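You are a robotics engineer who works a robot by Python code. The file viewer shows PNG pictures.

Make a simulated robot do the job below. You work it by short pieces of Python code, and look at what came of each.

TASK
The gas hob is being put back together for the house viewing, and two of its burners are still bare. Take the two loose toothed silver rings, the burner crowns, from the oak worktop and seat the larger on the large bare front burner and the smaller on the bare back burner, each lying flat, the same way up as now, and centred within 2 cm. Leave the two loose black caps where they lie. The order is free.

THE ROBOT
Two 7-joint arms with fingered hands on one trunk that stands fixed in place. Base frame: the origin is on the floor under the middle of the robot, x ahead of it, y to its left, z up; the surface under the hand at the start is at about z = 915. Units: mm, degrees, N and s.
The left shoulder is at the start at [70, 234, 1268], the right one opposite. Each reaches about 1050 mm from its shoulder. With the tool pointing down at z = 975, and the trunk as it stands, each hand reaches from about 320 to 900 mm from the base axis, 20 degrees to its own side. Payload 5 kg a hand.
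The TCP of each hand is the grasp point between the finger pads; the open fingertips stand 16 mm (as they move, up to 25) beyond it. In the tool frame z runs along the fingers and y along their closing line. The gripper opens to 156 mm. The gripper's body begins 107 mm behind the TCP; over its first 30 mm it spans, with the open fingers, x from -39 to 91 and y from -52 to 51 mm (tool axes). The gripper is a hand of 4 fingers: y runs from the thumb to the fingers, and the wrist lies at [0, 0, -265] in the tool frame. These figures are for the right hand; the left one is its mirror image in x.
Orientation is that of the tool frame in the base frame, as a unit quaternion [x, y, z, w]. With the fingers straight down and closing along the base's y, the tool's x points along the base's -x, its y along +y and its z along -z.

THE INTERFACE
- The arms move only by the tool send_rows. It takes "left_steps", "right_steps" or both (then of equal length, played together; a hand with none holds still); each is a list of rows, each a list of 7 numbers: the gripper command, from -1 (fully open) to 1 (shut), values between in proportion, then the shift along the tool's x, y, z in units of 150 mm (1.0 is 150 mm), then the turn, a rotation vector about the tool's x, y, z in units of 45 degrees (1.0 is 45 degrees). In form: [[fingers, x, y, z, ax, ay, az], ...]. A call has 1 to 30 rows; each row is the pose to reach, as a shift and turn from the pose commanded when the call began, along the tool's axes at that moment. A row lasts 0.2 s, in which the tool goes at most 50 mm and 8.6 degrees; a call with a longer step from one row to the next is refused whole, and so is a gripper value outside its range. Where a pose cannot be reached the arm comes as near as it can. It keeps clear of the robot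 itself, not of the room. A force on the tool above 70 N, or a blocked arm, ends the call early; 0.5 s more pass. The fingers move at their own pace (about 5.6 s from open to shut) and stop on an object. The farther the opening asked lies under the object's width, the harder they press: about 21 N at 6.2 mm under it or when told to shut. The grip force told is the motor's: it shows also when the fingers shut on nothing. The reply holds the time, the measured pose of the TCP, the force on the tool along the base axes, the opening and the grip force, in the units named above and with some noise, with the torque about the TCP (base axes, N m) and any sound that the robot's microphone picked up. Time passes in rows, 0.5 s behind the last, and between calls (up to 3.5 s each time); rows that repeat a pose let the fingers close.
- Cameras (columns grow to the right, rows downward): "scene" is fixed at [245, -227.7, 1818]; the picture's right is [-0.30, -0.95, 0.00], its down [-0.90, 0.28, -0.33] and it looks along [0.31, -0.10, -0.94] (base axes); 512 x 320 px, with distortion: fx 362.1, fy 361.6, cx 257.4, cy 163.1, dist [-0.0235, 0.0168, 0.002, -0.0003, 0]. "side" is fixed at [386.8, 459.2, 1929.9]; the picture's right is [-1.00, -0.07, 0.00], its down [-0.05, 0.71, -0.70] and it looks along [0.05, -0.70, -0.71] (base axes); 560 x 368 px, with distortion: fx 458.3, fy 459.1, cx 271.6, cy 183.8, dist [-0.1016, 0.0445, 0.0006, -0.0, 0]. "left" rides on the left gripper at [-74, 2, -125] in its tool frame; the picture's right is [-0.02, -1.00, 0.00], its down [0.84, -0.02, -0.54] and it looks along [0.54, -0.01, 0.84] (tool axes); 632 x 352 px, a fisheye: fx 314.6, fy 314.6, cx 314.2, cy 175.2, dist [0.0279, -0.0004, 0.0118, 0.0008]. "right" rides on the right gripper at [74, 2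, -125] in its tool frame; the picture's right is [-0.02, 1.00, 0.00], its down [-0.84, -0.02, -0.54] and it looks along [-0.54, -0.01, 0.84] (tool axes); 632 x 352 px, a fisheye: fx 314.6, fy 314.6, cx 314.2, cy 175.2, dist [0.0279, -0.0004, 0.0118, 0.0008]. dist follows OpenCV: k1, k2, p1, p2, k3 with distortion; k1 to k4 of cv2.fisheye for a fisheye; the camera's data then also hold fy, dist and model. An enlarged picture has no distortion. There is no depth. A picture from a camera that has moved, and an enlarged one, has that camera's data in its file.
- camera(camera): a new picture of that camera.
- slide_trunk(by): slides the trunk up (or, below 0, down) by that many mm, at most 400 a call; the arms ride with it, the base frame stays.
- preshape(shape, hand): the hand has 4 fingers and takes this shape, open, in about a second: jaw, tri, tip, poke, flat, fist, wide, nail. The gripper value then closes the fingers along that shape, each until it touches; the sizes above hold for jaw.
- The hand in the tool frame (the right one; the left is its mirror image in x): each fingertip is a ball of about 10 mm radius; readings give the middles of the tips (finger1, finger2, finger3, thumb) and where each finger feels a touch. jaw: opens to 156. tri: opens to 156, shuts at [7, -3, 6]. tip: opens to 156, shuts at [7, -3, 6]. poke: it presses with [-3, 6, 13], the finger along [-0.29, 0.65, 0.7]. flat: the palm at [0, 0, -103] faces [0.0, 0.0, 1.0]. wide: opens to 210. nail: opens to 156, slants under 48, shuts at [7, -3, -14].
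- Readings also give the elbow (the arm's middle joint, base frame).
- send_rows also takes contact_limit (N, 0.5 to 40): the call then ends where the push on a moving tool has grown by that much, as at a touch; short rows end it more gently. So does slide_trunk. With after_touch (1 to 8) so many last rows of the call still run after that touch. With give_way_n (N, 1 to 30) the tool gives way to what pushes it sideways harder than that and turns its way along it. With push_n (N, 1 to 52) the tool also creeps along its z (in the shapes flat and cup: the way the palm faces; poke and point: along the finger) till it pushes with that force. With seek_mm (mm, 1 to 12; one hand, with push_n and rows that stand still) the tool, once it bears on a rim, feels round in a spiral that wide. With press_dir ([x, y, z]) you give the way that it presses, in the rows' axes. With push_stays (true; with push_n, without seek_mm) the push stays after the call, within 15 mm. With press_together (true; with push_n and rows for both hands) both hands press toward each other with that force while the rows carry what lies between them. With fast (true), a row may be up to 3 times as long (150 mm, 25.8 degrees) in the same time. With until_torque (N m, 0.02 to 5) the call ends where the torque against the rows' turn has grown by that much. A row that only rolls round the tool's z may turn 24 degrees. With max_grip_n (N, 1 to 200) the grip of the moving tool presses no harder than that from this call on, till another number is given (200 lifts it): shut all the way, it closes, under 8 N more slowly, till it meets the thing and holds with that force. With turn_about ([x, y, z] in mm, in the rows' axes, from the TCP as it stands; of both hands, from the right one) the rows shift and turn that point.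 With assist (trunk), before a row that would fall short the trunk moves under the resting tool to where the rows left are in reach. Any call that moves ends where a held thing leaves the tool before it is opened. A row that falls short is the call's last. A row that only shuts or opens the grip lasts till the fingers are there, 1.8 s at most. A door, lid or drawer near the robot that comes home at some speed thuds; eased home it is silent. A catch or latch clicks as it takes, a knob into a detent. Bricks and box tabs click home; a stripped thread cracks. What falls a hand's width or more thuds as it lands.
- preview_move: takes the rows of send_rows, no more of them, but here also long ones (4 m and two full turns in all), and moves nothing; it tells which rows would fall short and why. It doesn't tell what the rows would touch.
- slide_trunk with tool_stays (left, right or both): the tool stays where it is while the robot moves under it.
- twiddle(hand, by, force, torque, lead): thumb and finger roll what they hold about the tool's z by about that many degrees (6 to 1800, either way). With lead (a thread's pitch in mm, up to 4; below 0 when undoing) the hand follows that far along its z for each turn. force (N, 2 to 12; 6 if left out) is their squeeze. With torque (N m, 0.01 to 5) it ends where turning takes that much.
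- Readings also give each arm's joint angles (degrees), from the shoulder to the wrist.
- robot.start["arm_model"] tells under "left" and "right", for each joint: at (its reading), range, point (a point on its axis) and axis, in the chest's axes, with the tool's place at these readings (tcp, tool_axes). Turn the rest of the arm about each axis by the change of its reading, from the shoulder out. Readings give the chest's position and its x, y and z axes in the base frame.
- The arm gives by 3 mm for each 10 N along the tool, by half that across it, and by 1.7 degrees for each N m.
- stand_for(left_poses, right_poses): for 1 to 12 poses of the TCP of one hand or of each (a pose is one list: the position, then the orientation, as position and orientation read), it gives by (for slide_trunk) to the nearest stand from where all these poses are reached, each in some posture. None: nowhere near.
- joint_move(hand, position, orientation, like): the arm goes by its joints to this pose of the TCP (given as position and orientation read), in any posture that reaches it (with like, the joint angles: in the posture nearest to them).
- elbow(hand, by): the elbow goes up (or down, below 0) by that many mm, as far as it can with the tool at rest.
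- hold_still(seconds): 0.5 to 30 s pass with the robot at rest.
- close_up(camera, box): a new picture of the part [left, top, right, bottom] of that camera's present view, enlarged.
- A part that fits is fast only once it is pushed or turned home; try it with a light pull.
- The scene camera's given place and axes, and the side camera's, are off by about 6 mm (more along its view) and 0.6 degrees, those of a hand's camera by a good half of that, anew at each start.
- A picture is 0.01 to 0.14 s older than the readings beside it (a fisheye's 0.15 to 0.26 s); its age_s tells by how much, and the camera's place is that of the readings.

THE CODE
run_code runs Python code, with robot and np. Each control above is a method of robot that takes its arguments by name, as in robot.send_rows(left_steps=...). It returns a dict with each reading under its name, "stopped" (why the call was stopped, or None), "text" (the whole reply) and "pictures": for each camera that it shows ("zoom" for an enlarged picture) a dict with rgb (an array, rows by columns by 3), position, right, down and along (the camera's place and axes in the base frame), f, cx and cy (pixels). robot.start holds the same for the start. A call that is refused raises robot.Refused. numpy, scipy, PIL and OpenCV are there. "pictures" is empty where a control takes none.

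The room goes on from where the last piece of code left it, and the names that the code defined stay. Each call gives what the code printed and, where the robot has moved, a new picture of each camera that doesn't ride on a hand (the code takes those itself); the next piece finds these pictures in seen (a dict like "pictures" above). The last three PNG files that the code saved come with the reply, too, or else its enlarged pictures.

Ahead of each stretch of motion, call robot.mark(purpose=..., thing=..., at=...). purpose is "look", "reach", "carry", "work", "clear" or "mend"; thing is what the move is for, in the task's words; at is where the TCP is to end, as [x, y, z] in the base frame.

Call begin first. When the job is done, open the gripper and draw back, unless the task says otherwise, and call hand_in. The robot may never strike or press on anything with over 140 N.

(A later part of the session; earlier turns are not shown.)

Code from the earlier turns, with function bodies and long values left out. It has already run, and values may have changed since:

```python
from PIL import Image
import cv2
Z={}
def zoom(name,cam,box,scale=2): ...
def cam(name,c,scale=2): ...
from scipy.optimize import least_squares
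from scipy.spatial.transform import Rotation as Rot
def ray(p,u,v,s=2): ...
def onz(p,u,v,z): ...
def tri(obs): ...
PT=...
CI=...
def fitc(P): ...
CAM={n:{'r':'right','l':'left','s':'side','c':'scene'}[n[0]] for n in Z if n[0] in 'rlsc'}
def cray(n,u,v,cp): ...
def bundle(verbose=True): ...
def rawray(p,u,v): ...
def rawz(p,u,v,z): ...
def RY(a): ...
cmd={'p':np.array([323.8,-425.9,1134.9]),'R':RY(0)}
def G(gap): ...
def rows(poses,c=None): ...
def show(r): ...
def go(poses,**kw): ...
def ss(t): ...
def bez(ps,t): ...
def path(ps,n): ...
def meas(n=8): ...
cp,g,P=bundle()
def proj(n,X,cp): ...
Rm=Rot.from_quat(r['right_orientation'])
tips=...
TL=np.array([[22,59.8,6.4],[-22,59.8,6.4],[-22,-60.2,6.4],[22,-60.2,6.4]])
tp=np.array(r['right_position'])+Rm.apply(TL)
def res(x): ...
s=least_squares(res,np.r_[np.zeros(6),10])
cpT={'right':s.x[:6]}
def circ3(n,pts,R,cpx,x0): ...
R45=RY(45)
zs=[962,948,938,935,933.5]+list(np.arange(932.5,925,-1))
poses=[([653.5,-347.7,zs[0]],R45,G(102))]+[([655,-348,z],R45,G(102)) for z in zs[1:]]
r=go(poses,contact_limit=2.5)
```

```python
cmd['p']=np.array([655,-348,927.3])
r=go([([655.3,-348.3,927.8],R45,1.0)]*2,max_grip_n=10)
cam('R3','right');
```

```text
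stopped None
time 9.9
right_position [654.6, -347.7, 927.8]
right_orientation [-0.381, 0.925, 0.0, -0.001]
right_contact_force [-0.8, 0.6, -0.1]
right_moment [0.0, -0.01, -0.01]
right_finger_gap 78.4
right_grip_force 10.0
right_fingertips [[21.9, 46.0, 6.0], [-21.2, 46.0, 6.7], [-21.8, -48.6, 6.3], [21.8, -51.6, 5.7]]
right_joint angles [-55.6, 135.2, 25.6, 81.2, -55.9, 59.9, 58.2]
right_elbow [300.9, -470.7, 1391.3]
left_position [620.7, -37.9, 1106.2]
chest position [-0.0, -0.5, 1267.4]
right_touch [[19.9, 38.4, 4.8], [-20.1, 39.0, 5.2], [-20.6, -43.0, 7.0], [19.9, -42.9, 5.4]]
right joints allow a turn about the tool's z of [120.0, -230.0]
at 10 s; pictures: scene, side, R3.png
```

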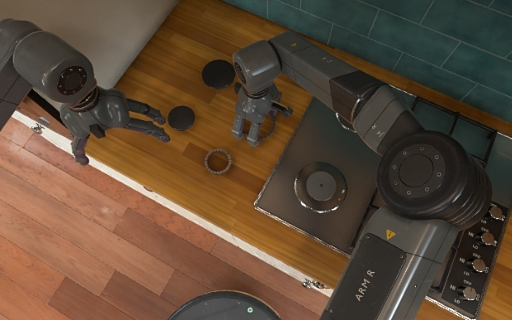

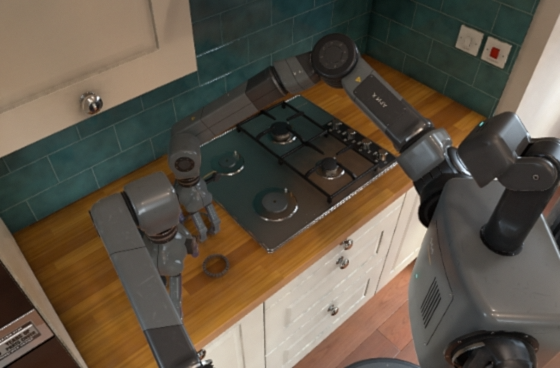

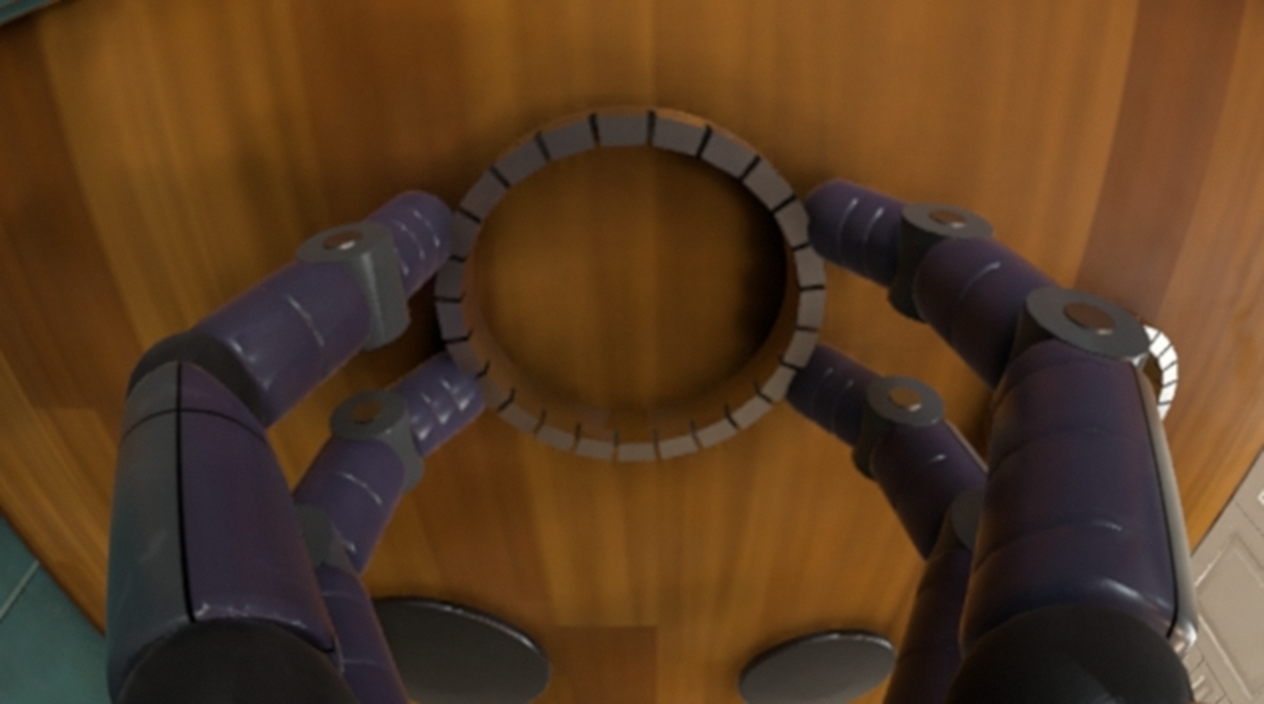

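```python
zoom('rL3','right',[200,35,430,245])
robot.mark(purpose='carry',thing='larger burner crown',at=[442,-450,936])
pp=path([cmd['p'],[655,-348,1020],[442,-450,1010],[442,-450,958]],13)
r=go([(p,R45,1.0) for p in pp])
cam('R4','right');zoom('rL4','right',[200,35,430,245]);
```

```text
stopped None
time 13.2
right_position [442.5, -449.8, 957.9]
right_orientation [-0.381, 0.925, 0.0, -0.001]
right_contact_force [-0.2, 0.0, -0.7]
right_moment [0.0, 0.0, -0.01]
right_finger_gap 78.1
right_grip_force 9.9
right_fingertips [[21.9, 46.0, 6.0], [-21.8, 45.4, 5.6], [-21.8, -48.6, 6.3], [21.8, -51.6, 5.7]]
right_joint angles [11.8, 113.5, -31.4, 113.9, -74.7, 65.0, 56.7]
right_elbow [72.1, -561.7, 1392.9]
left_position [620.7, -38.2, 1106.2]
chest position [-0.0, -0.8, 1267.6]
right_touch [[19.4, 38.8, 6.0], [-19.8, 38.6, 5.8], [-19.7, -42.7, 5.8], [20.0, -44.0, 6.2]]
right joints allow a turn about the tool's z of [140.0, -230.0]
at 13 s; pictures: scene, side, rL3.png, R4.png, rL4.png
```

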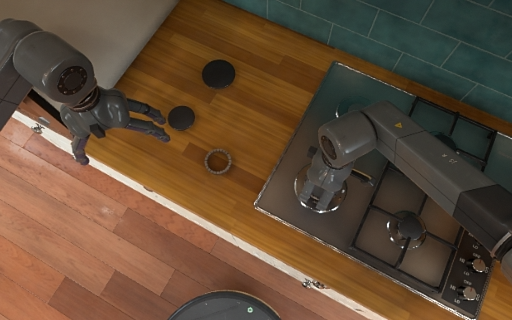

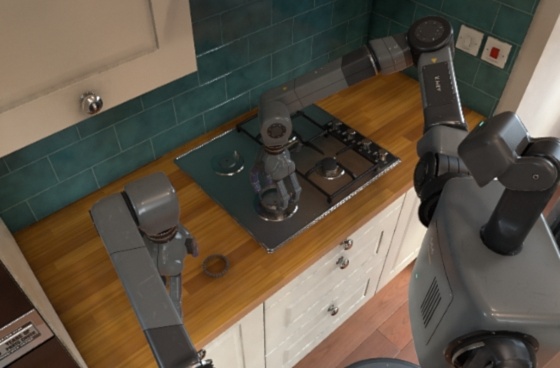

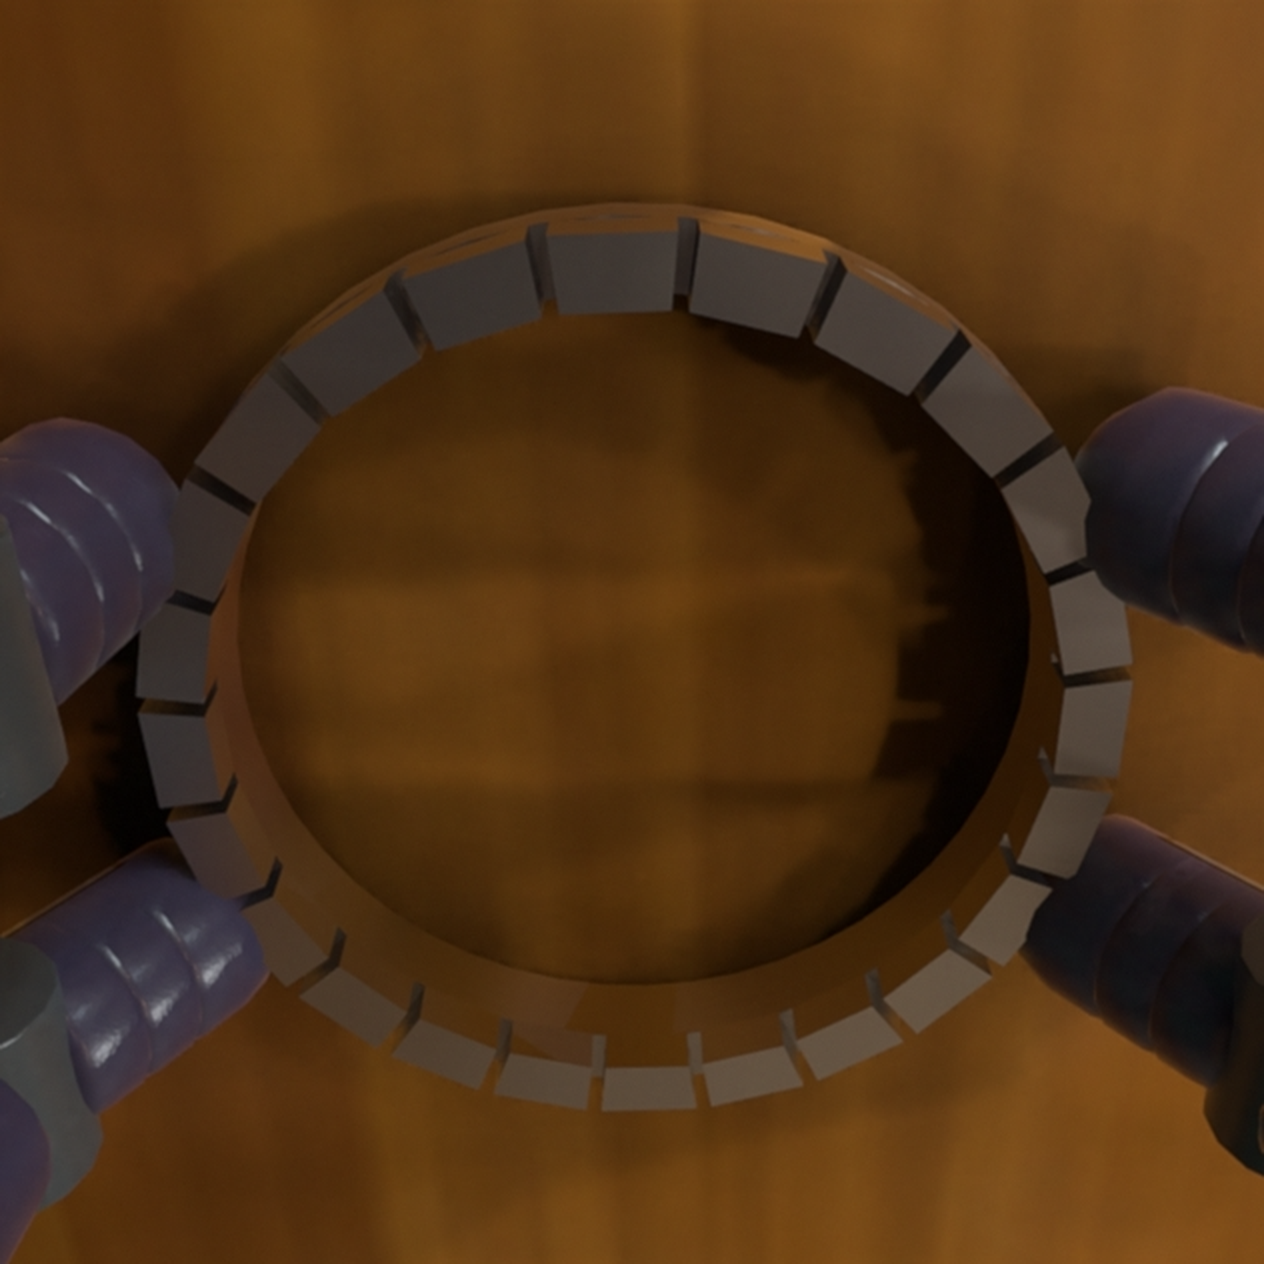

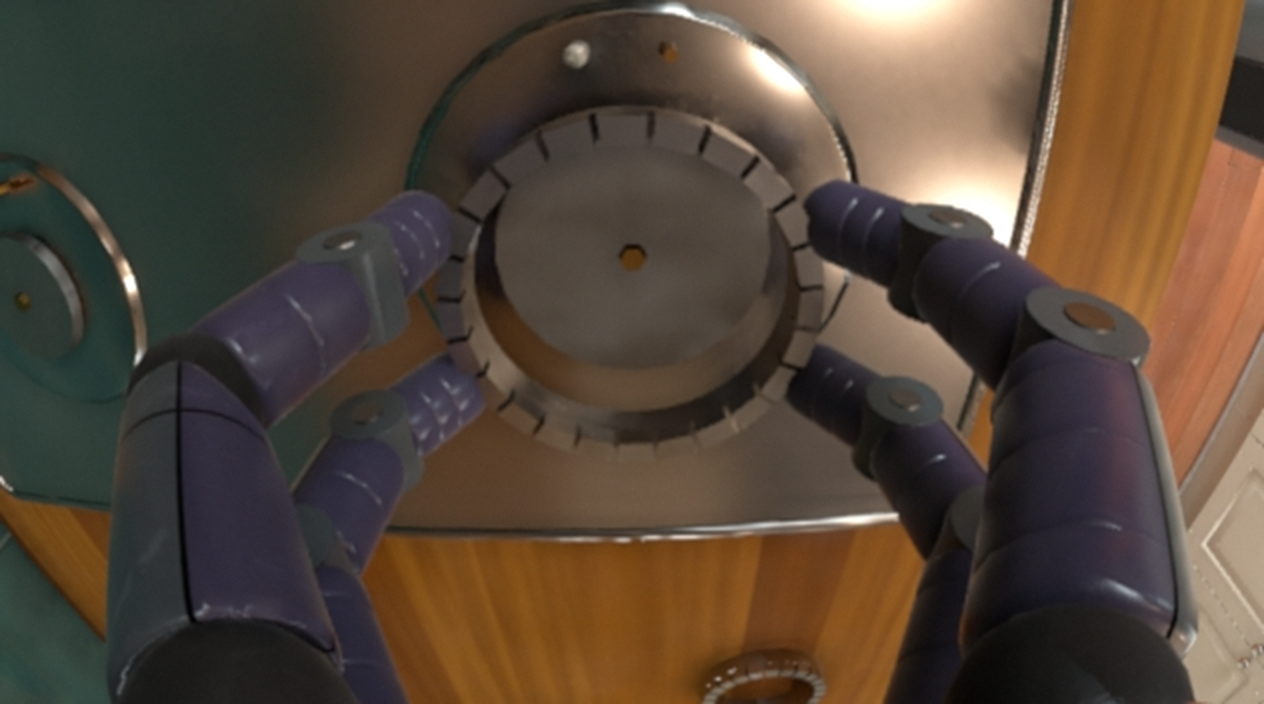

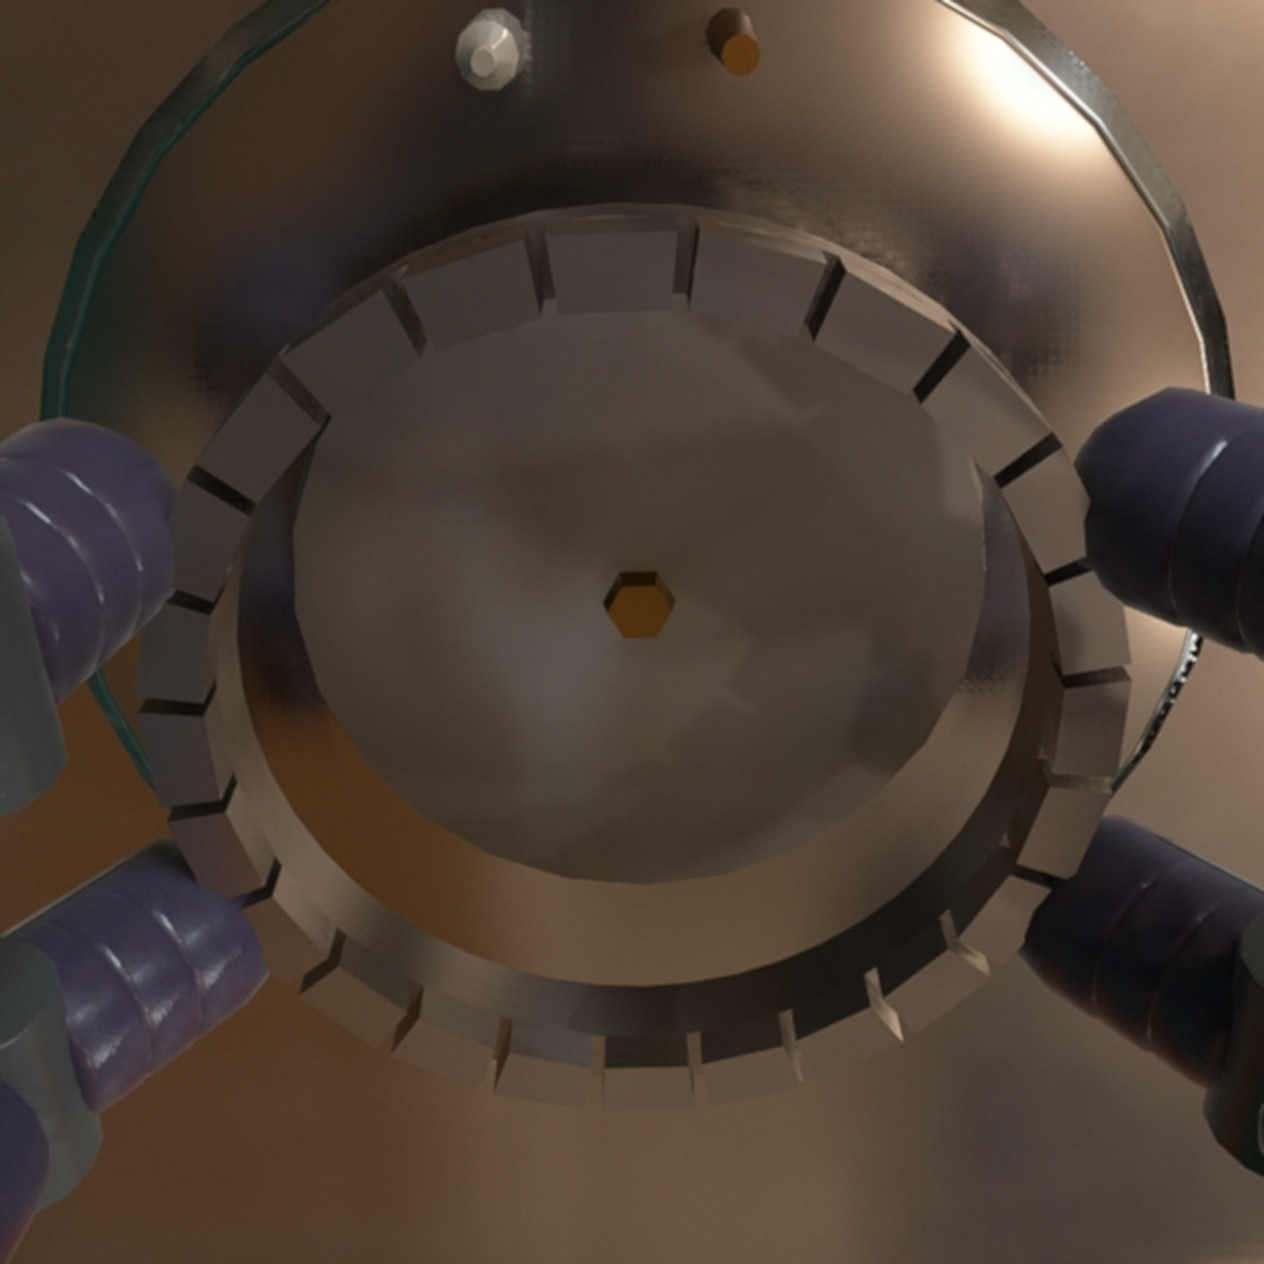

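```python
CAM.update(rL3='right',rL4='right')
ro=[(612,233),(762,249),(899,302),(1011,390),(1124,617),(1123,729),(1092,835),(953,1002),(860,1059),(757,1096),(648,1109),(540,1101),(435,1072),(340,1021),(200,862),(149,759),(139,660),(232,420),(333,324),(464,260)]
rib=[(238,620),(262,755),(340,872),(480,960),(645,985),(810,947),(930,865),(1010,735),(1030,620)]
dd=[(293,530),(296,610),(323,700),(372,770),(430,822),(490,854),(565,877),(648,884),(730,873),(803,846),(870,800),(926,741),(967,669),(985,570)]
def oz(n,u,v,z,c):o,d=cray(n,u,v,c);return o+d*(z-o[2])/d[2]
for c in(cp,cpT):
    print('ring on table',circ3('rL3',ro,45.3,c,[650,-345,927]))
    a=circ3('rL4',ro,45.3,c,[440,-450,957]);print('ring',a, 'bottom',fitc(np.array([oz('rL4',u,v,a[0][2]-13.3,c) for u,v in rib])))
    b=circ3('rL4',dd,37.9,c,[440,-450,927]);print('disc',b,'jet',oz('rL4',639,611,b[0][2]+2.9,c).round(1))
    print('pins',oz('rL4',483,62,b[0][2]+10.6,c).round(1),oz('rL4',741,54,b[0][2]+11.6,c).round(1))
```

```text
ring on table (array([ 652.1, -346.9,  927.6]), np.float64(0.25))
ring (array([ 439.4, -449.3,  956.9]), np.float64(0.25)) bottom (array([ 439.2, -449.7]), np.float64(78.7), np.float64(0.11))
disc (array([ 438.5, -449.3,  925.6]), np.float64(0.09)) jet [ 438.5 -449.3  928.5]
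pins [ 408.  -496.4  936.2] [ 392.6 -480.9  937.2]
ring on table (array([ 656.4, -348.6,  926.7]), np.float64(0.27))
ring (array([ 443.6, -451. ,  955.9]), np.float64(0.26)) bottom (array([ 443.5, -451.3]), np.float64(78.6), np.float64(0.11))
disc (array([ 442.9, -450.8,  924.5]), np.float64(0.09)) jet [ 442.8 -450.9  927.4]
pins [ 412.4 -498.1  935.1] [ 396.9 -482.6  936.1]
at 13 s; pictures: none, as the robot has not moved
```

```python
zs=[952,946,942,940,938.5,937,936,935,934,933,932,931]
r=go([([441.3,-449.8,z],R45,1.0) for z in zs],contact_limit=3)
zoom('rL5','right',[200,35,430,245]);zoom('sF5','side',[240,175,315,230]);
```

```text
stopped stopped in row 9 (right hand): the force on the tool changed by as much as was asked; the commanded pose now lies on the row's line, as far along as the tool got
time 15.6
right_position [440.8, -449.1, 937.6]
right_orientation [-0.382, 0.924, 0.0, -0.002]
right_contact_force [-0.9, -0.2, 0.7]
right_moment [-0.06, -0.01, -0.01]
right_finger_gap 78.1
right_grip_force 10.0
right_fingertips [[21.9, 46.0, 6.0], [-21.8, 45.4, 5.6], [-21.8, -48.6, 6.3], [21.8, -51.6, 5.7]]
right_joint angles [9.8, 111.7, -31.4, 113.5, -77.1, 63.5, 57.7]
right_elbow [77.9, -565.0, 1384.6]
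left_position [620.4, -37.9, 1106.2]
chest position [-0.3, -0.5, 1267.6]
right_touch [[20.0, 39.2, 5.7], [-20.7, 39.1, 6.7], [-19.9, -42.8, 6.3], [19.9, -43.4, 5.8]]
right joints allow a turn about the tool's z of [140.0, -230.0]
stopped in row 9 (right hand) the force on the tool changed by as much as was asked; the commanded pose now lies on the row's line, as far along as the tool got
at 16 s; pictures: scene, side, rL5.png, sF5.png
```

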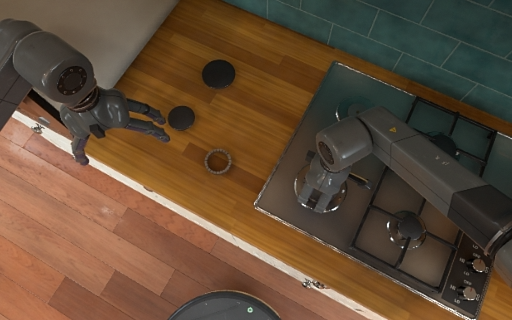

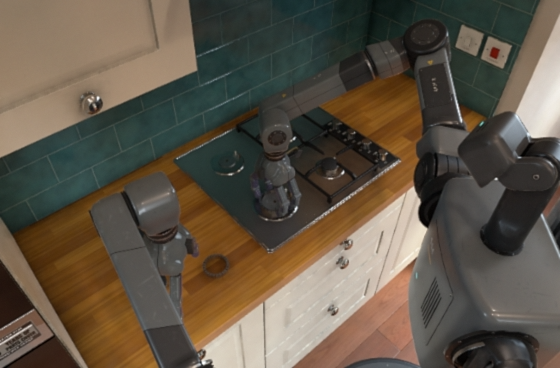

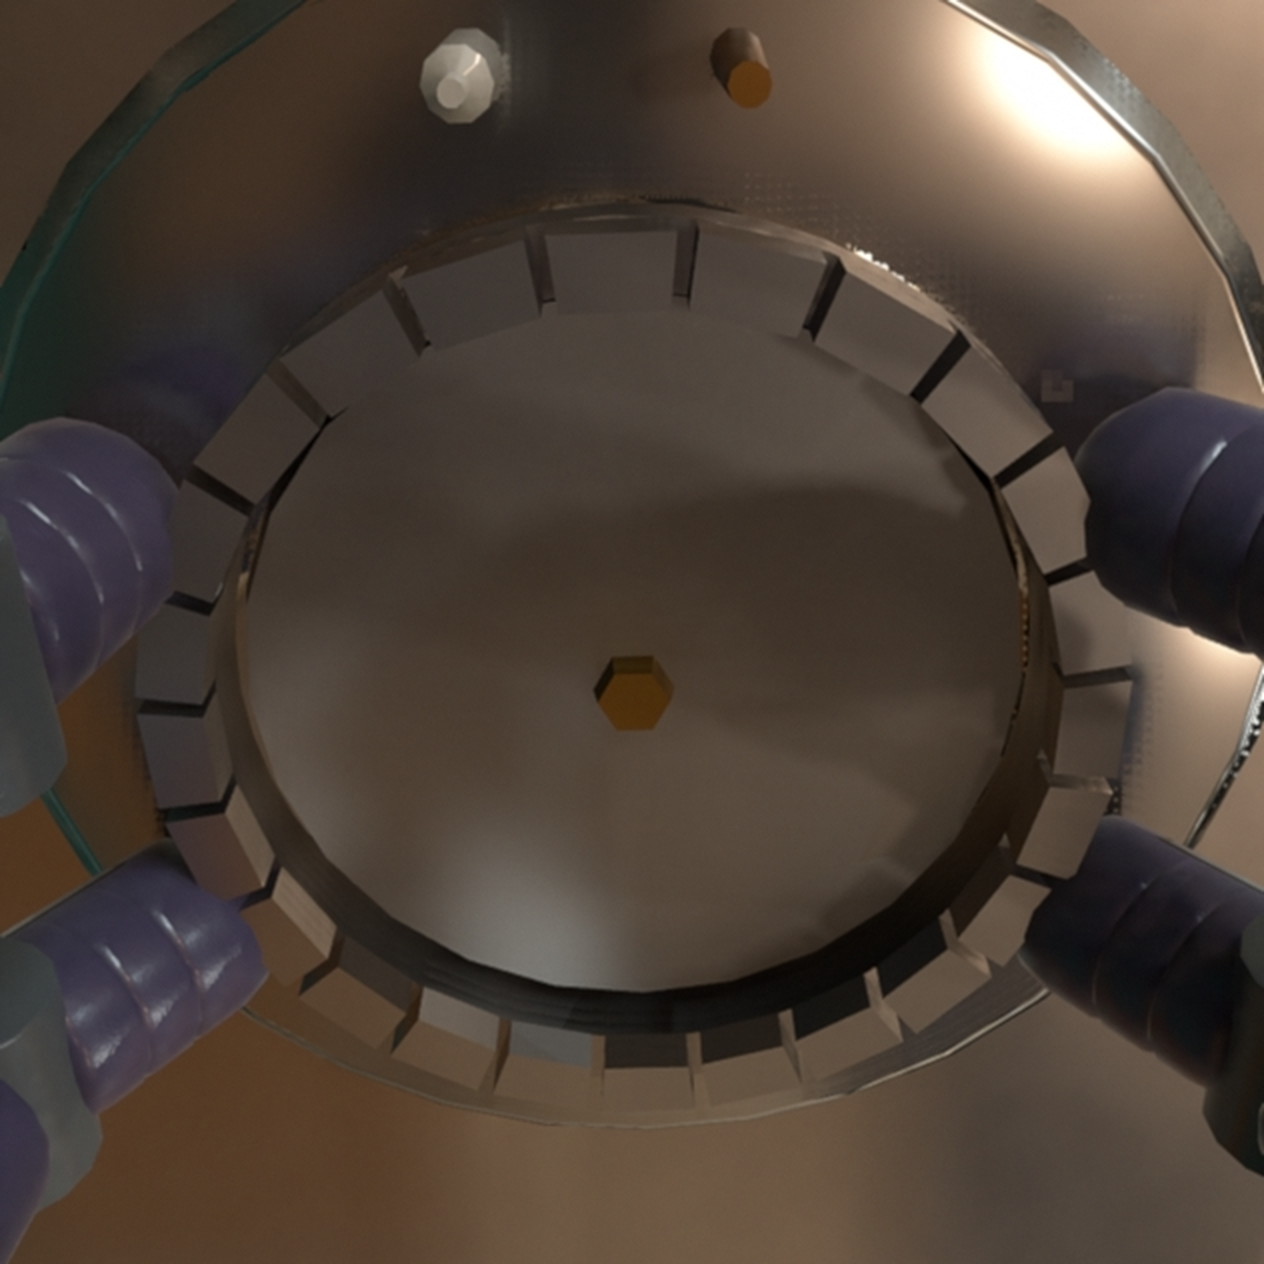

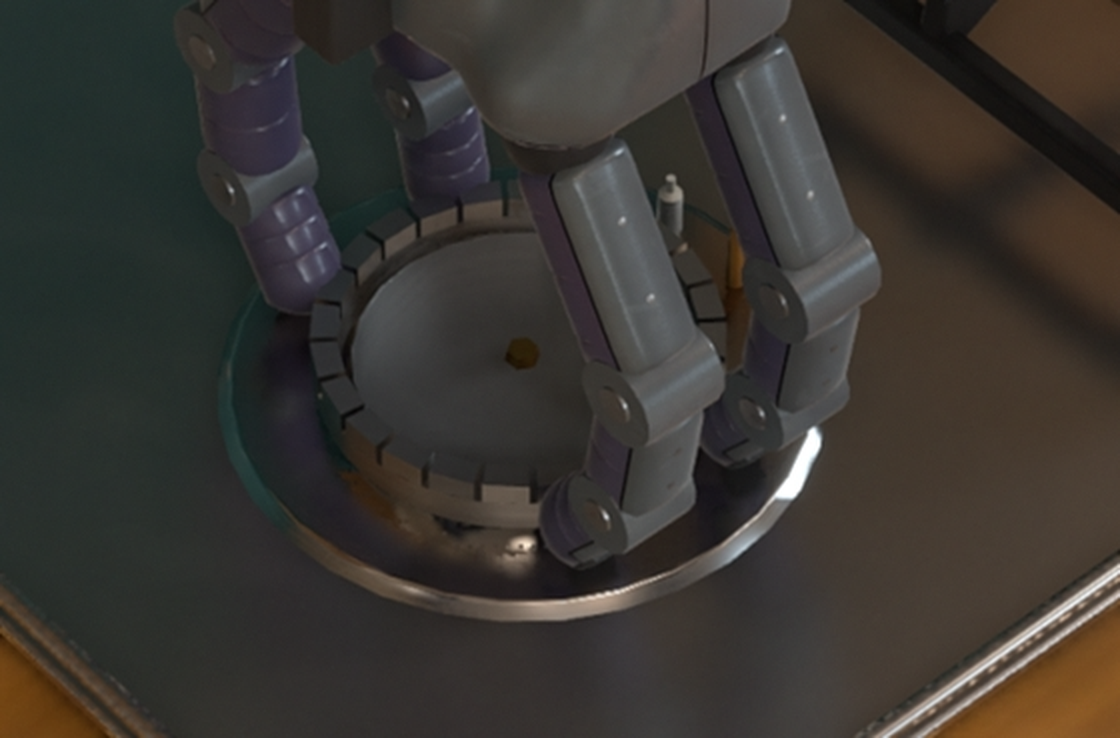

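```python
CAM.update(rL5='right',sF5='side')
def overlay(n,circs,c,out,gain=1.5):
    im=np.array(Image.open(n+'.png')).astype(float)*gain;im=np.clip(im,0,255).astype(np.uint8).copy()
    a=np.linspace(0,2*np.pi,120)
    for (x,y,z,R,col) in circs:
        for u,v in proj(n,np.c_[x+R*np.cos(a),y+R*np.sin(a),z+0*a],c):cv2.circle(im,(int(round(u)),int(round(v))),1,col,-1)
    Image.fromarray(im).save(out)
def hz(n,pts,xy,c):
    pts=np.array(pts);o,d=cray(n,pts[:,0],pts[:,1],c)
    f=lambda x:np.linalg.norm((o+d*((x[0]-o[2])/d[:,2])[:,None])[:,:2]-xy,axis=1)-x[1]
    s=least_squares(f,[925,45]);return s.x.round(1),s.fun.std().round(2)
xy=P['jF'][:2]
print('disc side',hz('sF',CI['dF']['sF'],xy,cp))
print('dish top side',hz('sF',[(530,588),(650,572),(770,505),(835,400),(838,320),(780,215),(540,112),(400,130),(235,238),(201,340),(255,485),(385,568)],xy,cp))
print('disc right',hz('rF',CI['dF']['rF'],xy,cp))
print('dish top right',hz('rF',[(608,198),(820,237),(1000,337),(1112,500),(1147,690),(1103,850),(930,1025),(660,1097),(400,1037),(210,890),(125,690),(150,510),(228,362),(400,243)],xy,cp))
print('ring top side',hz('sF5',[(311,322),(325,281),(352,246),(392,216),(435,196),(482,184),(315,362),(330,398),(361,436),(402,463),(452,481),(506,486),(722,297),(726,335)],xy,cp))
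print('ring bottom side',hz('sF5',[(505,526),(450,520),(400,501),(360,474)],xy,cp))
d5=[(250,577),(245,665),(272,765),(322,852),(392,918),(470,960),(555,985),(645,992),(735,982),(815,950),(895,900),(958,835),(1002,755),(1020,660),(1016,565)]
print(circ3('rL5',d5,37.9,cp,[440,-450,927]),circ3('rL5',ro,45.3,cp,[440,-450,937]))
for k,uv in(('jF',(634,700)),('wF',(451,94)),('bF',(749,85))):
    print(k,oz('rL5',*uv,P[k][2]-1.7,cp).round(1))
zoom('sF6','side',[258,195,290,222]);
```

```text
disc side (array([927.4,  37.7]), np.float64(0.19))
dish top side (array([920.1,  64.5]), np.float64(0.36))
disc right (array([927.6,  37.9]), np.float64(0.31))
dish top right (array([920.2,  64.5]), np.float64(0.34))
ring top side (array([935.5,  45.8]), np.float64(0.62))
ring bottom side (array([926.9,  49. ]), np.float64(0.3))
(array([ 437.1, -449.2,  925.9]), np.float64(0.15)) (array([ 437.6, -448.7,  935.7]), np.float64(0.24))
jF [ 437.  -449.3  928.5]
wF [ 406.6 -496.3  936.2]
bF [ 391.2 -480.8  937.2]
at 16 s; pictures: sF6.png
```

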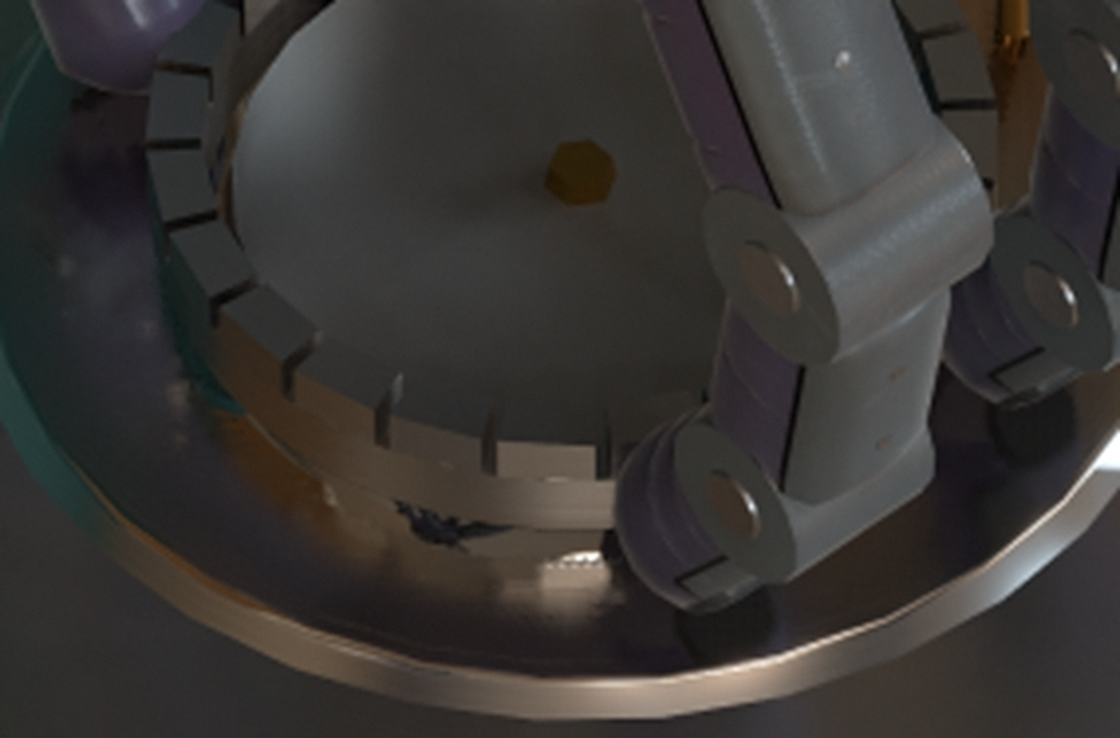

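```python
pts=[(545,533),(450,524),(390,508),(640,522),(720,484),(763,437),(780,350),(745,295),(330,275),(292,320)]
c,dm,e=fitc(np.array([oz('sA',u,v,920.1,cp) for u,v in pts]));print(c,dm,e)
# crown radius from its side edges, then height of its lower edge
for u,v in[(365,365),(690,385)]:
    o,d=cray('sA',u,v,cp);n=np.array([-d[1],d[0]]);n/=np.linalg.norm(n);print('side',(c-o[:2])@n)
def zat(n,u,v,c,R):
    o,d=cray(n,u,v,cp);a=d[:2]@d[:2];e=o[:2]-c;b=2*e@d[:2];cc=e@e-R*R;t=(-b-np.sqrt(b*b-4*a*cc))/2/a;return round(float((o+t*d)[2]),1)
for R in(34,34.7,35.4):print(R,'bottom',zat('sA',540,467,c,R),'slot foot',zat('sA',541,436,c,R))
CAM['sF6']='side'
cc=xy+[.5,.5]
print('mine top',zat('sF6',545,443,cc,45.3),'slot foot',zat('sF6',545,478,cc,45.3),'bottom',zat('sF6',545,528,cc,45.3))
print('disc top/bottom',zat('sF',520,461,xy,37.8),zat('sF',520,481,xy,38.4))
zoom('sA2','side',[266,120,298,147]);
```

```text
[ 439.8 -778.7] 107.2 0.4
side -35.19351158896069
side 33.973772242754634
34 bottom 922.0 slot foot 930.4
34.7 bottom 922.6 slot foot 931.0
35.4 bottom 923.2 slot foot 931.5
mine top 936.7 slot foot 931.2 bottom 923.1
disc top/bottom 927.7 922.4
at 16 s; pictures: sA2.png
```

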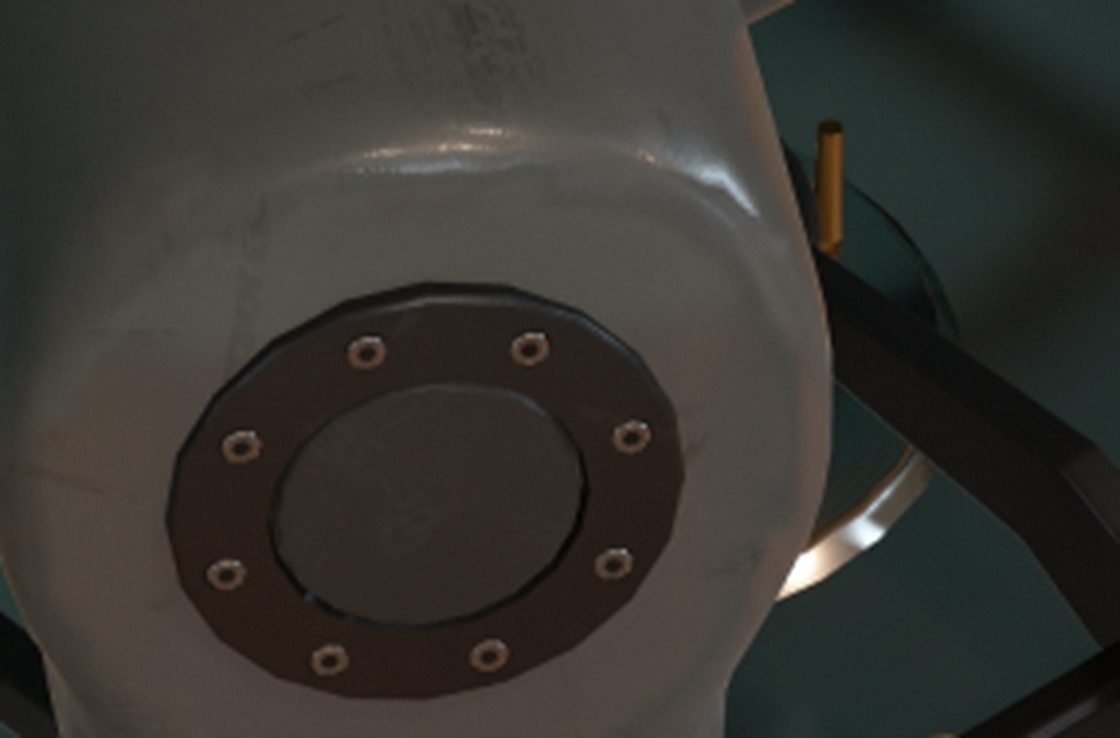

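```python
cmd['p']=np.array([441.3,-449.8,937.4])
N=11
pp=path([cmd['p'],[441.3,-449.8,1040],[582,-216.5,1015],[582,-216.5,962]],N)
print(np.round(pp))
poses=[(p,R45,G(92) if i<3 else G(78)) for i,p in enumerate(pp)]
cl={'p':np.array([620.5,-37.9,1106.3]),'R':RY(0)}
lp=[(cl['p']+np.array([-40,70,0])*ss((i+1)/7),RY(0),-1) for i in range(N)]
pv=robot.preview_move(right_steps=rows(poses),left_steps=rows(lp,cl))['text'];print(pv)
assert 'every row is in reach' in pv
robot.mark(purpose='clear',thing='larger burner crown',at=[441,-450,937])
r=go([(cmd['p'],R45,G(92))])
assert r['right_finger_gap']>87
zoom('rL6','right',[200,35,430,245],1)
robot.mark(purpose='reach',thing='smaller burner crown',at=[582,-216,928])
r=go(poses,left_steps=rows(lp,cl))
zoom('rS1','right',[225,35,405,215]);zoom('sF7','side',[240,180,315,230]);
```

```text
[[ 442. -449.  945.]
 [ 445. -443.  964.]
 [ 456. -425.  985.]
 [ 474. -395. 1000.]
 [ 496. -359. 1007.]
 [ 518. -322. 1008.]
 [ 540. -286. 1004.]
 [ 559. -254.  995.]
 [ 574. -230.  983.]
 [ 581. -218.  969.]
 [ 582. -216.  962.]]
every row is in reach
left fingertips at the last pose, as now bent (base frame): [[603.0, 121.0, 1100.0], [559.0, 121.0, 1100.0], [559.0, -55.0, 1100.0], [603.0, -55.0, 1100.0]]
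right fingertips at the last pose, as now bent (base frame): [[534.0, -199.0, 956.0], [566.0, -168.0, 956.0], [632.0, -235.0, 956.0], [603.0, -267.0, 956.0]]
stopped None
time 16.8
right_position [441.0, -449.1, 937.2]
right_orientation [-0.382, 0.924, 0.001, -0.002]
right_contact_force [0.0, -0.4, 0.8]
right_moment [-0.06, -0.04, 0.01]
right_finger_gap 92.0
right_grip_force 0.1
right_fingertips [[21.0, 54.8, 6.4], [-21.3, 54.2, 6.3], [-21.9, -55.3, 7.4], [22.0, -55.7, 6.1]]
right_joint angles [9.8, 111.6, -31.4, 113.4, -77.0, 63.6, 57.6]
right_elbow [77.9, -565.0, 1384.6]
left_position [620.6, -37.9, 1106.2]
chest position [-0.1, -0.6, 1267.6]
left_mean force [0.16, 0.13, -0.17]
right_mean force [-0.08, 0.07, 0.61]
right joints allow a turn about the tool's z of [140.0, -230.0]
stopped None
time 19.6
right_position [581.9, -215.3, 961.1]
right_orientation [-0.382, 0.924, 0.0, -0.002]
right_contact_force [-0.3, 0.2, -0.8]
right_moment [-0.03, 0.0, -0.01]
right_finger_gap 78.0
right_grip_force 0.1
right_fingertips [[22.3, 47.6, 6.3], [-21.9, 48.7, 5.9], [-22.1, -48.4, 7.5], [22.2, -49.3, 5.9]]
right_joint angles [-49.1, 138.4, 30.4, 99.4, -61.4, 59.8, 79.0]
right_elbow [295.0, -453.5, 1426.1]
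left_position [580.6, 32.5, 1106.1]
chest position [0.4, -0.3, 1269.2]
left joints allow a turn about the tool's z of [130.0, -200.0]
right joints allow a turn about the tool's z of [100.0, -250.0]
at 20 s; pictures: scene, side, rL6.png, rS1.png, sF7.png
```

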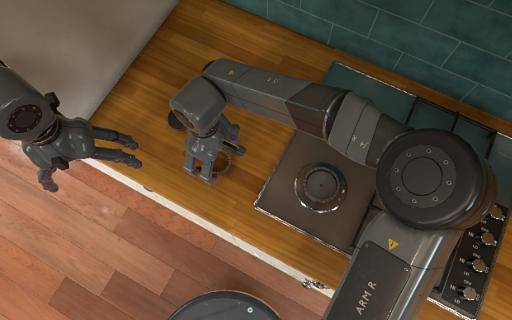

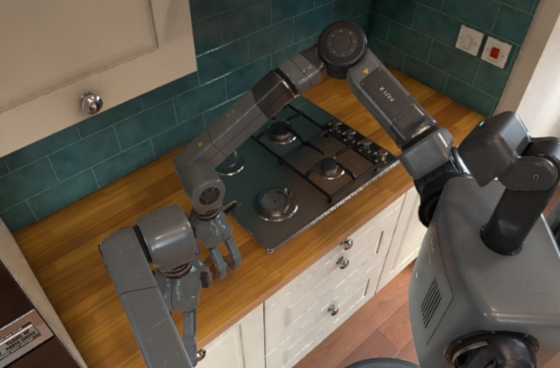

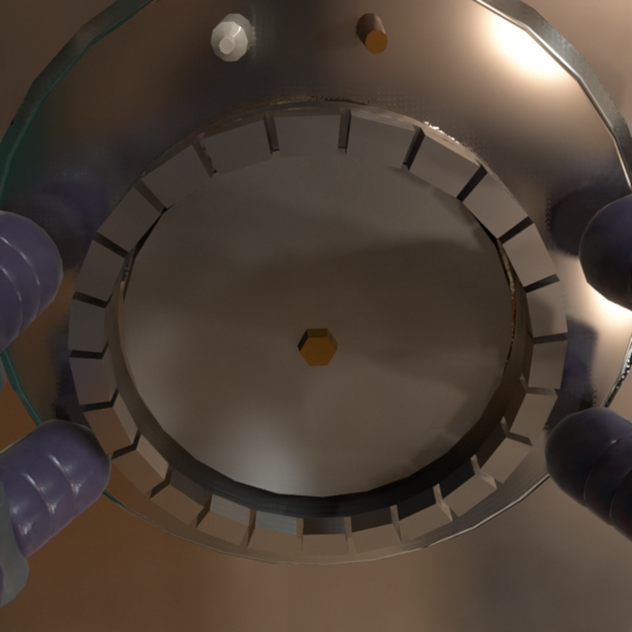

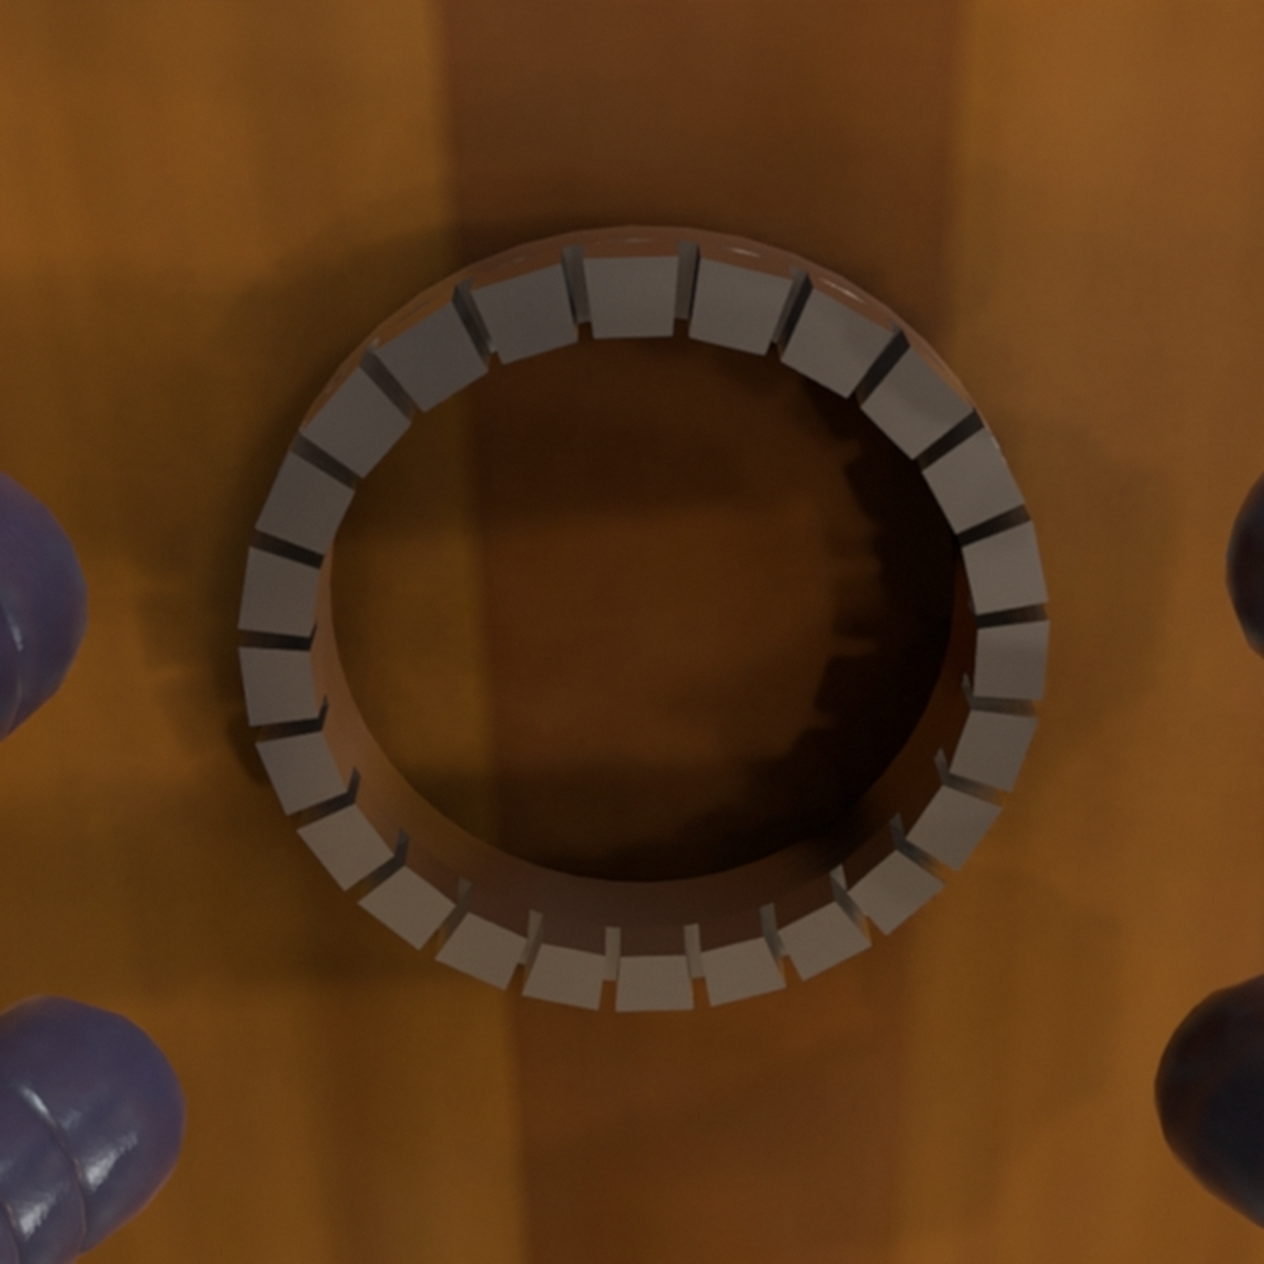

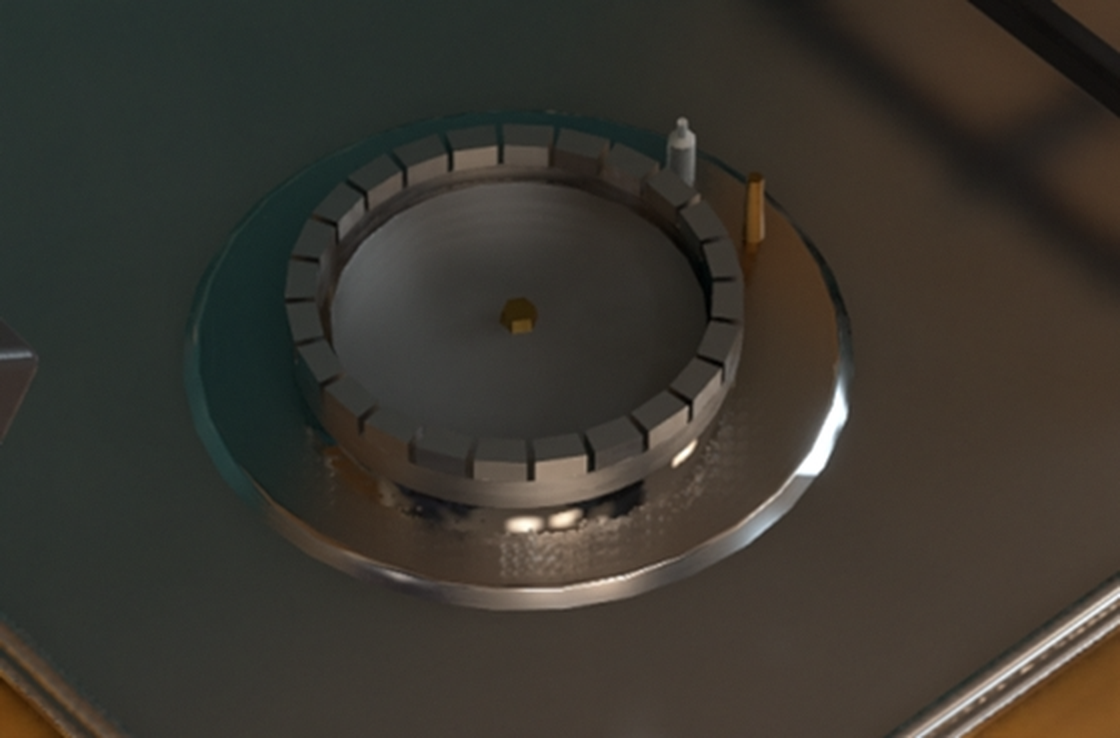

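```python
CAM.update(rS1='right')
so=[(631,257),(747,269),(853,312),(940,382),(1005,467),(1039,561),(1046,659),(1024,754),(980,839),(916,910),(837,963),(748,997),(654,1010),(561,1002),(472,974),(390,925),(322,860),(272,779),(244,686),(244,587),(274,490),(330,397),(412,325),(517,277)]
for c in(cp,cpT):print(circ3('rS1',so,34.6,c,[580,-215,927]))
```

```text
(array([ 577.3, -213.8,  924.5]), np.float64(0.09))
(array([ 581.6, -215.3,  923.5]), np.float64(0.1))
at 20 s; pictures: none, as the robot has not moved
```

```python
zs=[950,939,933,930.5,929.3,928.3,927.3,926.3,925.3,924.3,923.3,922.3]
r=go([([581.3,-216.5,z],R45,G(78)) for z in zs],contact_limit=2.5)
zc=r['right_position'][2]
assert r['stopped'] and zc<931
cmd['p']=np.array([581.3,-216.5,zc-.2])
r=go([([581.3,-216.5,zc+.4],R45,1.0)],max_grip_n=10)
zoom('rS2','right',[215,50,415,235]);
```

```text
stopped stopped in row 9 (right hand): the force on the tool changed by as much as was asked; the commanded pose now lies on the row's line, as far along as the tool got
time 22.5
right_position [582.9, -215.8, 927.5]
right_orientation [-0.382, 0.924, -0.001, -0.001]
right_contact_force [0.1, 0.1, 1.7]
right_moment [0.02, -0.05, 0.03]
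right_finger_gap 78.0
right_grip_force 0.0
right_fingertips [[22.3, 47.6, 6.3], [-21.9, 48.7, 5.9], [-22.3, -47.9, 5.8], [22.2, -49.3, 5.9]]
right_joint angles [-52.2, 139.5, 29.3, 98.8, -62.4, 56.0, 79.4]
right_elbow [305.3, -447.9, 1417.3]
left_position [580.6, 32.7, 1106.1]
chest position [0.4, -0.1, 1269.2]
right_touch [None, None, [-22.6, -49.8, 17.1], None]
right joints allow a turn about the tool's z of [90.0, -250.0]
stopped in row 9 (right hand) the force on the tool changed by as much as was asked; the commanded pose now lies on the row's line, as far along as the tool got
stopped None
time 24.4
right_position [583.0, -215.8, 927.3]
right_orientation [-0.382, 0.924, 0.0, -0.001]
right_contact_force [0.1, -0.7, -0.7]
right_moment [-0.01, -0.03, 0.0]
right_finger_gap 53.7
right_grip_force 9.4
right_fingertips [[22.4, 36.0, 6.7], [-22.6, 35.6, 5.9], [-23.4, -35.8, 5.9], [22.9, -35.1, 5.9]]
right_joint angles [-52.2, 139.6, 29.3, 98.7, -62.3, 56.1, 79.3]
right_elbow [305.3, -447.9, 1417.3]
left_position [580.8, 32.6, 1106.0]
chest position [0.6, -0.2, 1269.2]
right_touch [[17.0, 31.5, 5.7], [-18.1, 30.0, 5.6], [-17.2, -30.0, 6.0], [18.5, -29.4, 6.4]]
right joints allow a turn about the tool's z of [90.0, -250.0]
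at 24 s; pictures: scene, side, rS2.png
```

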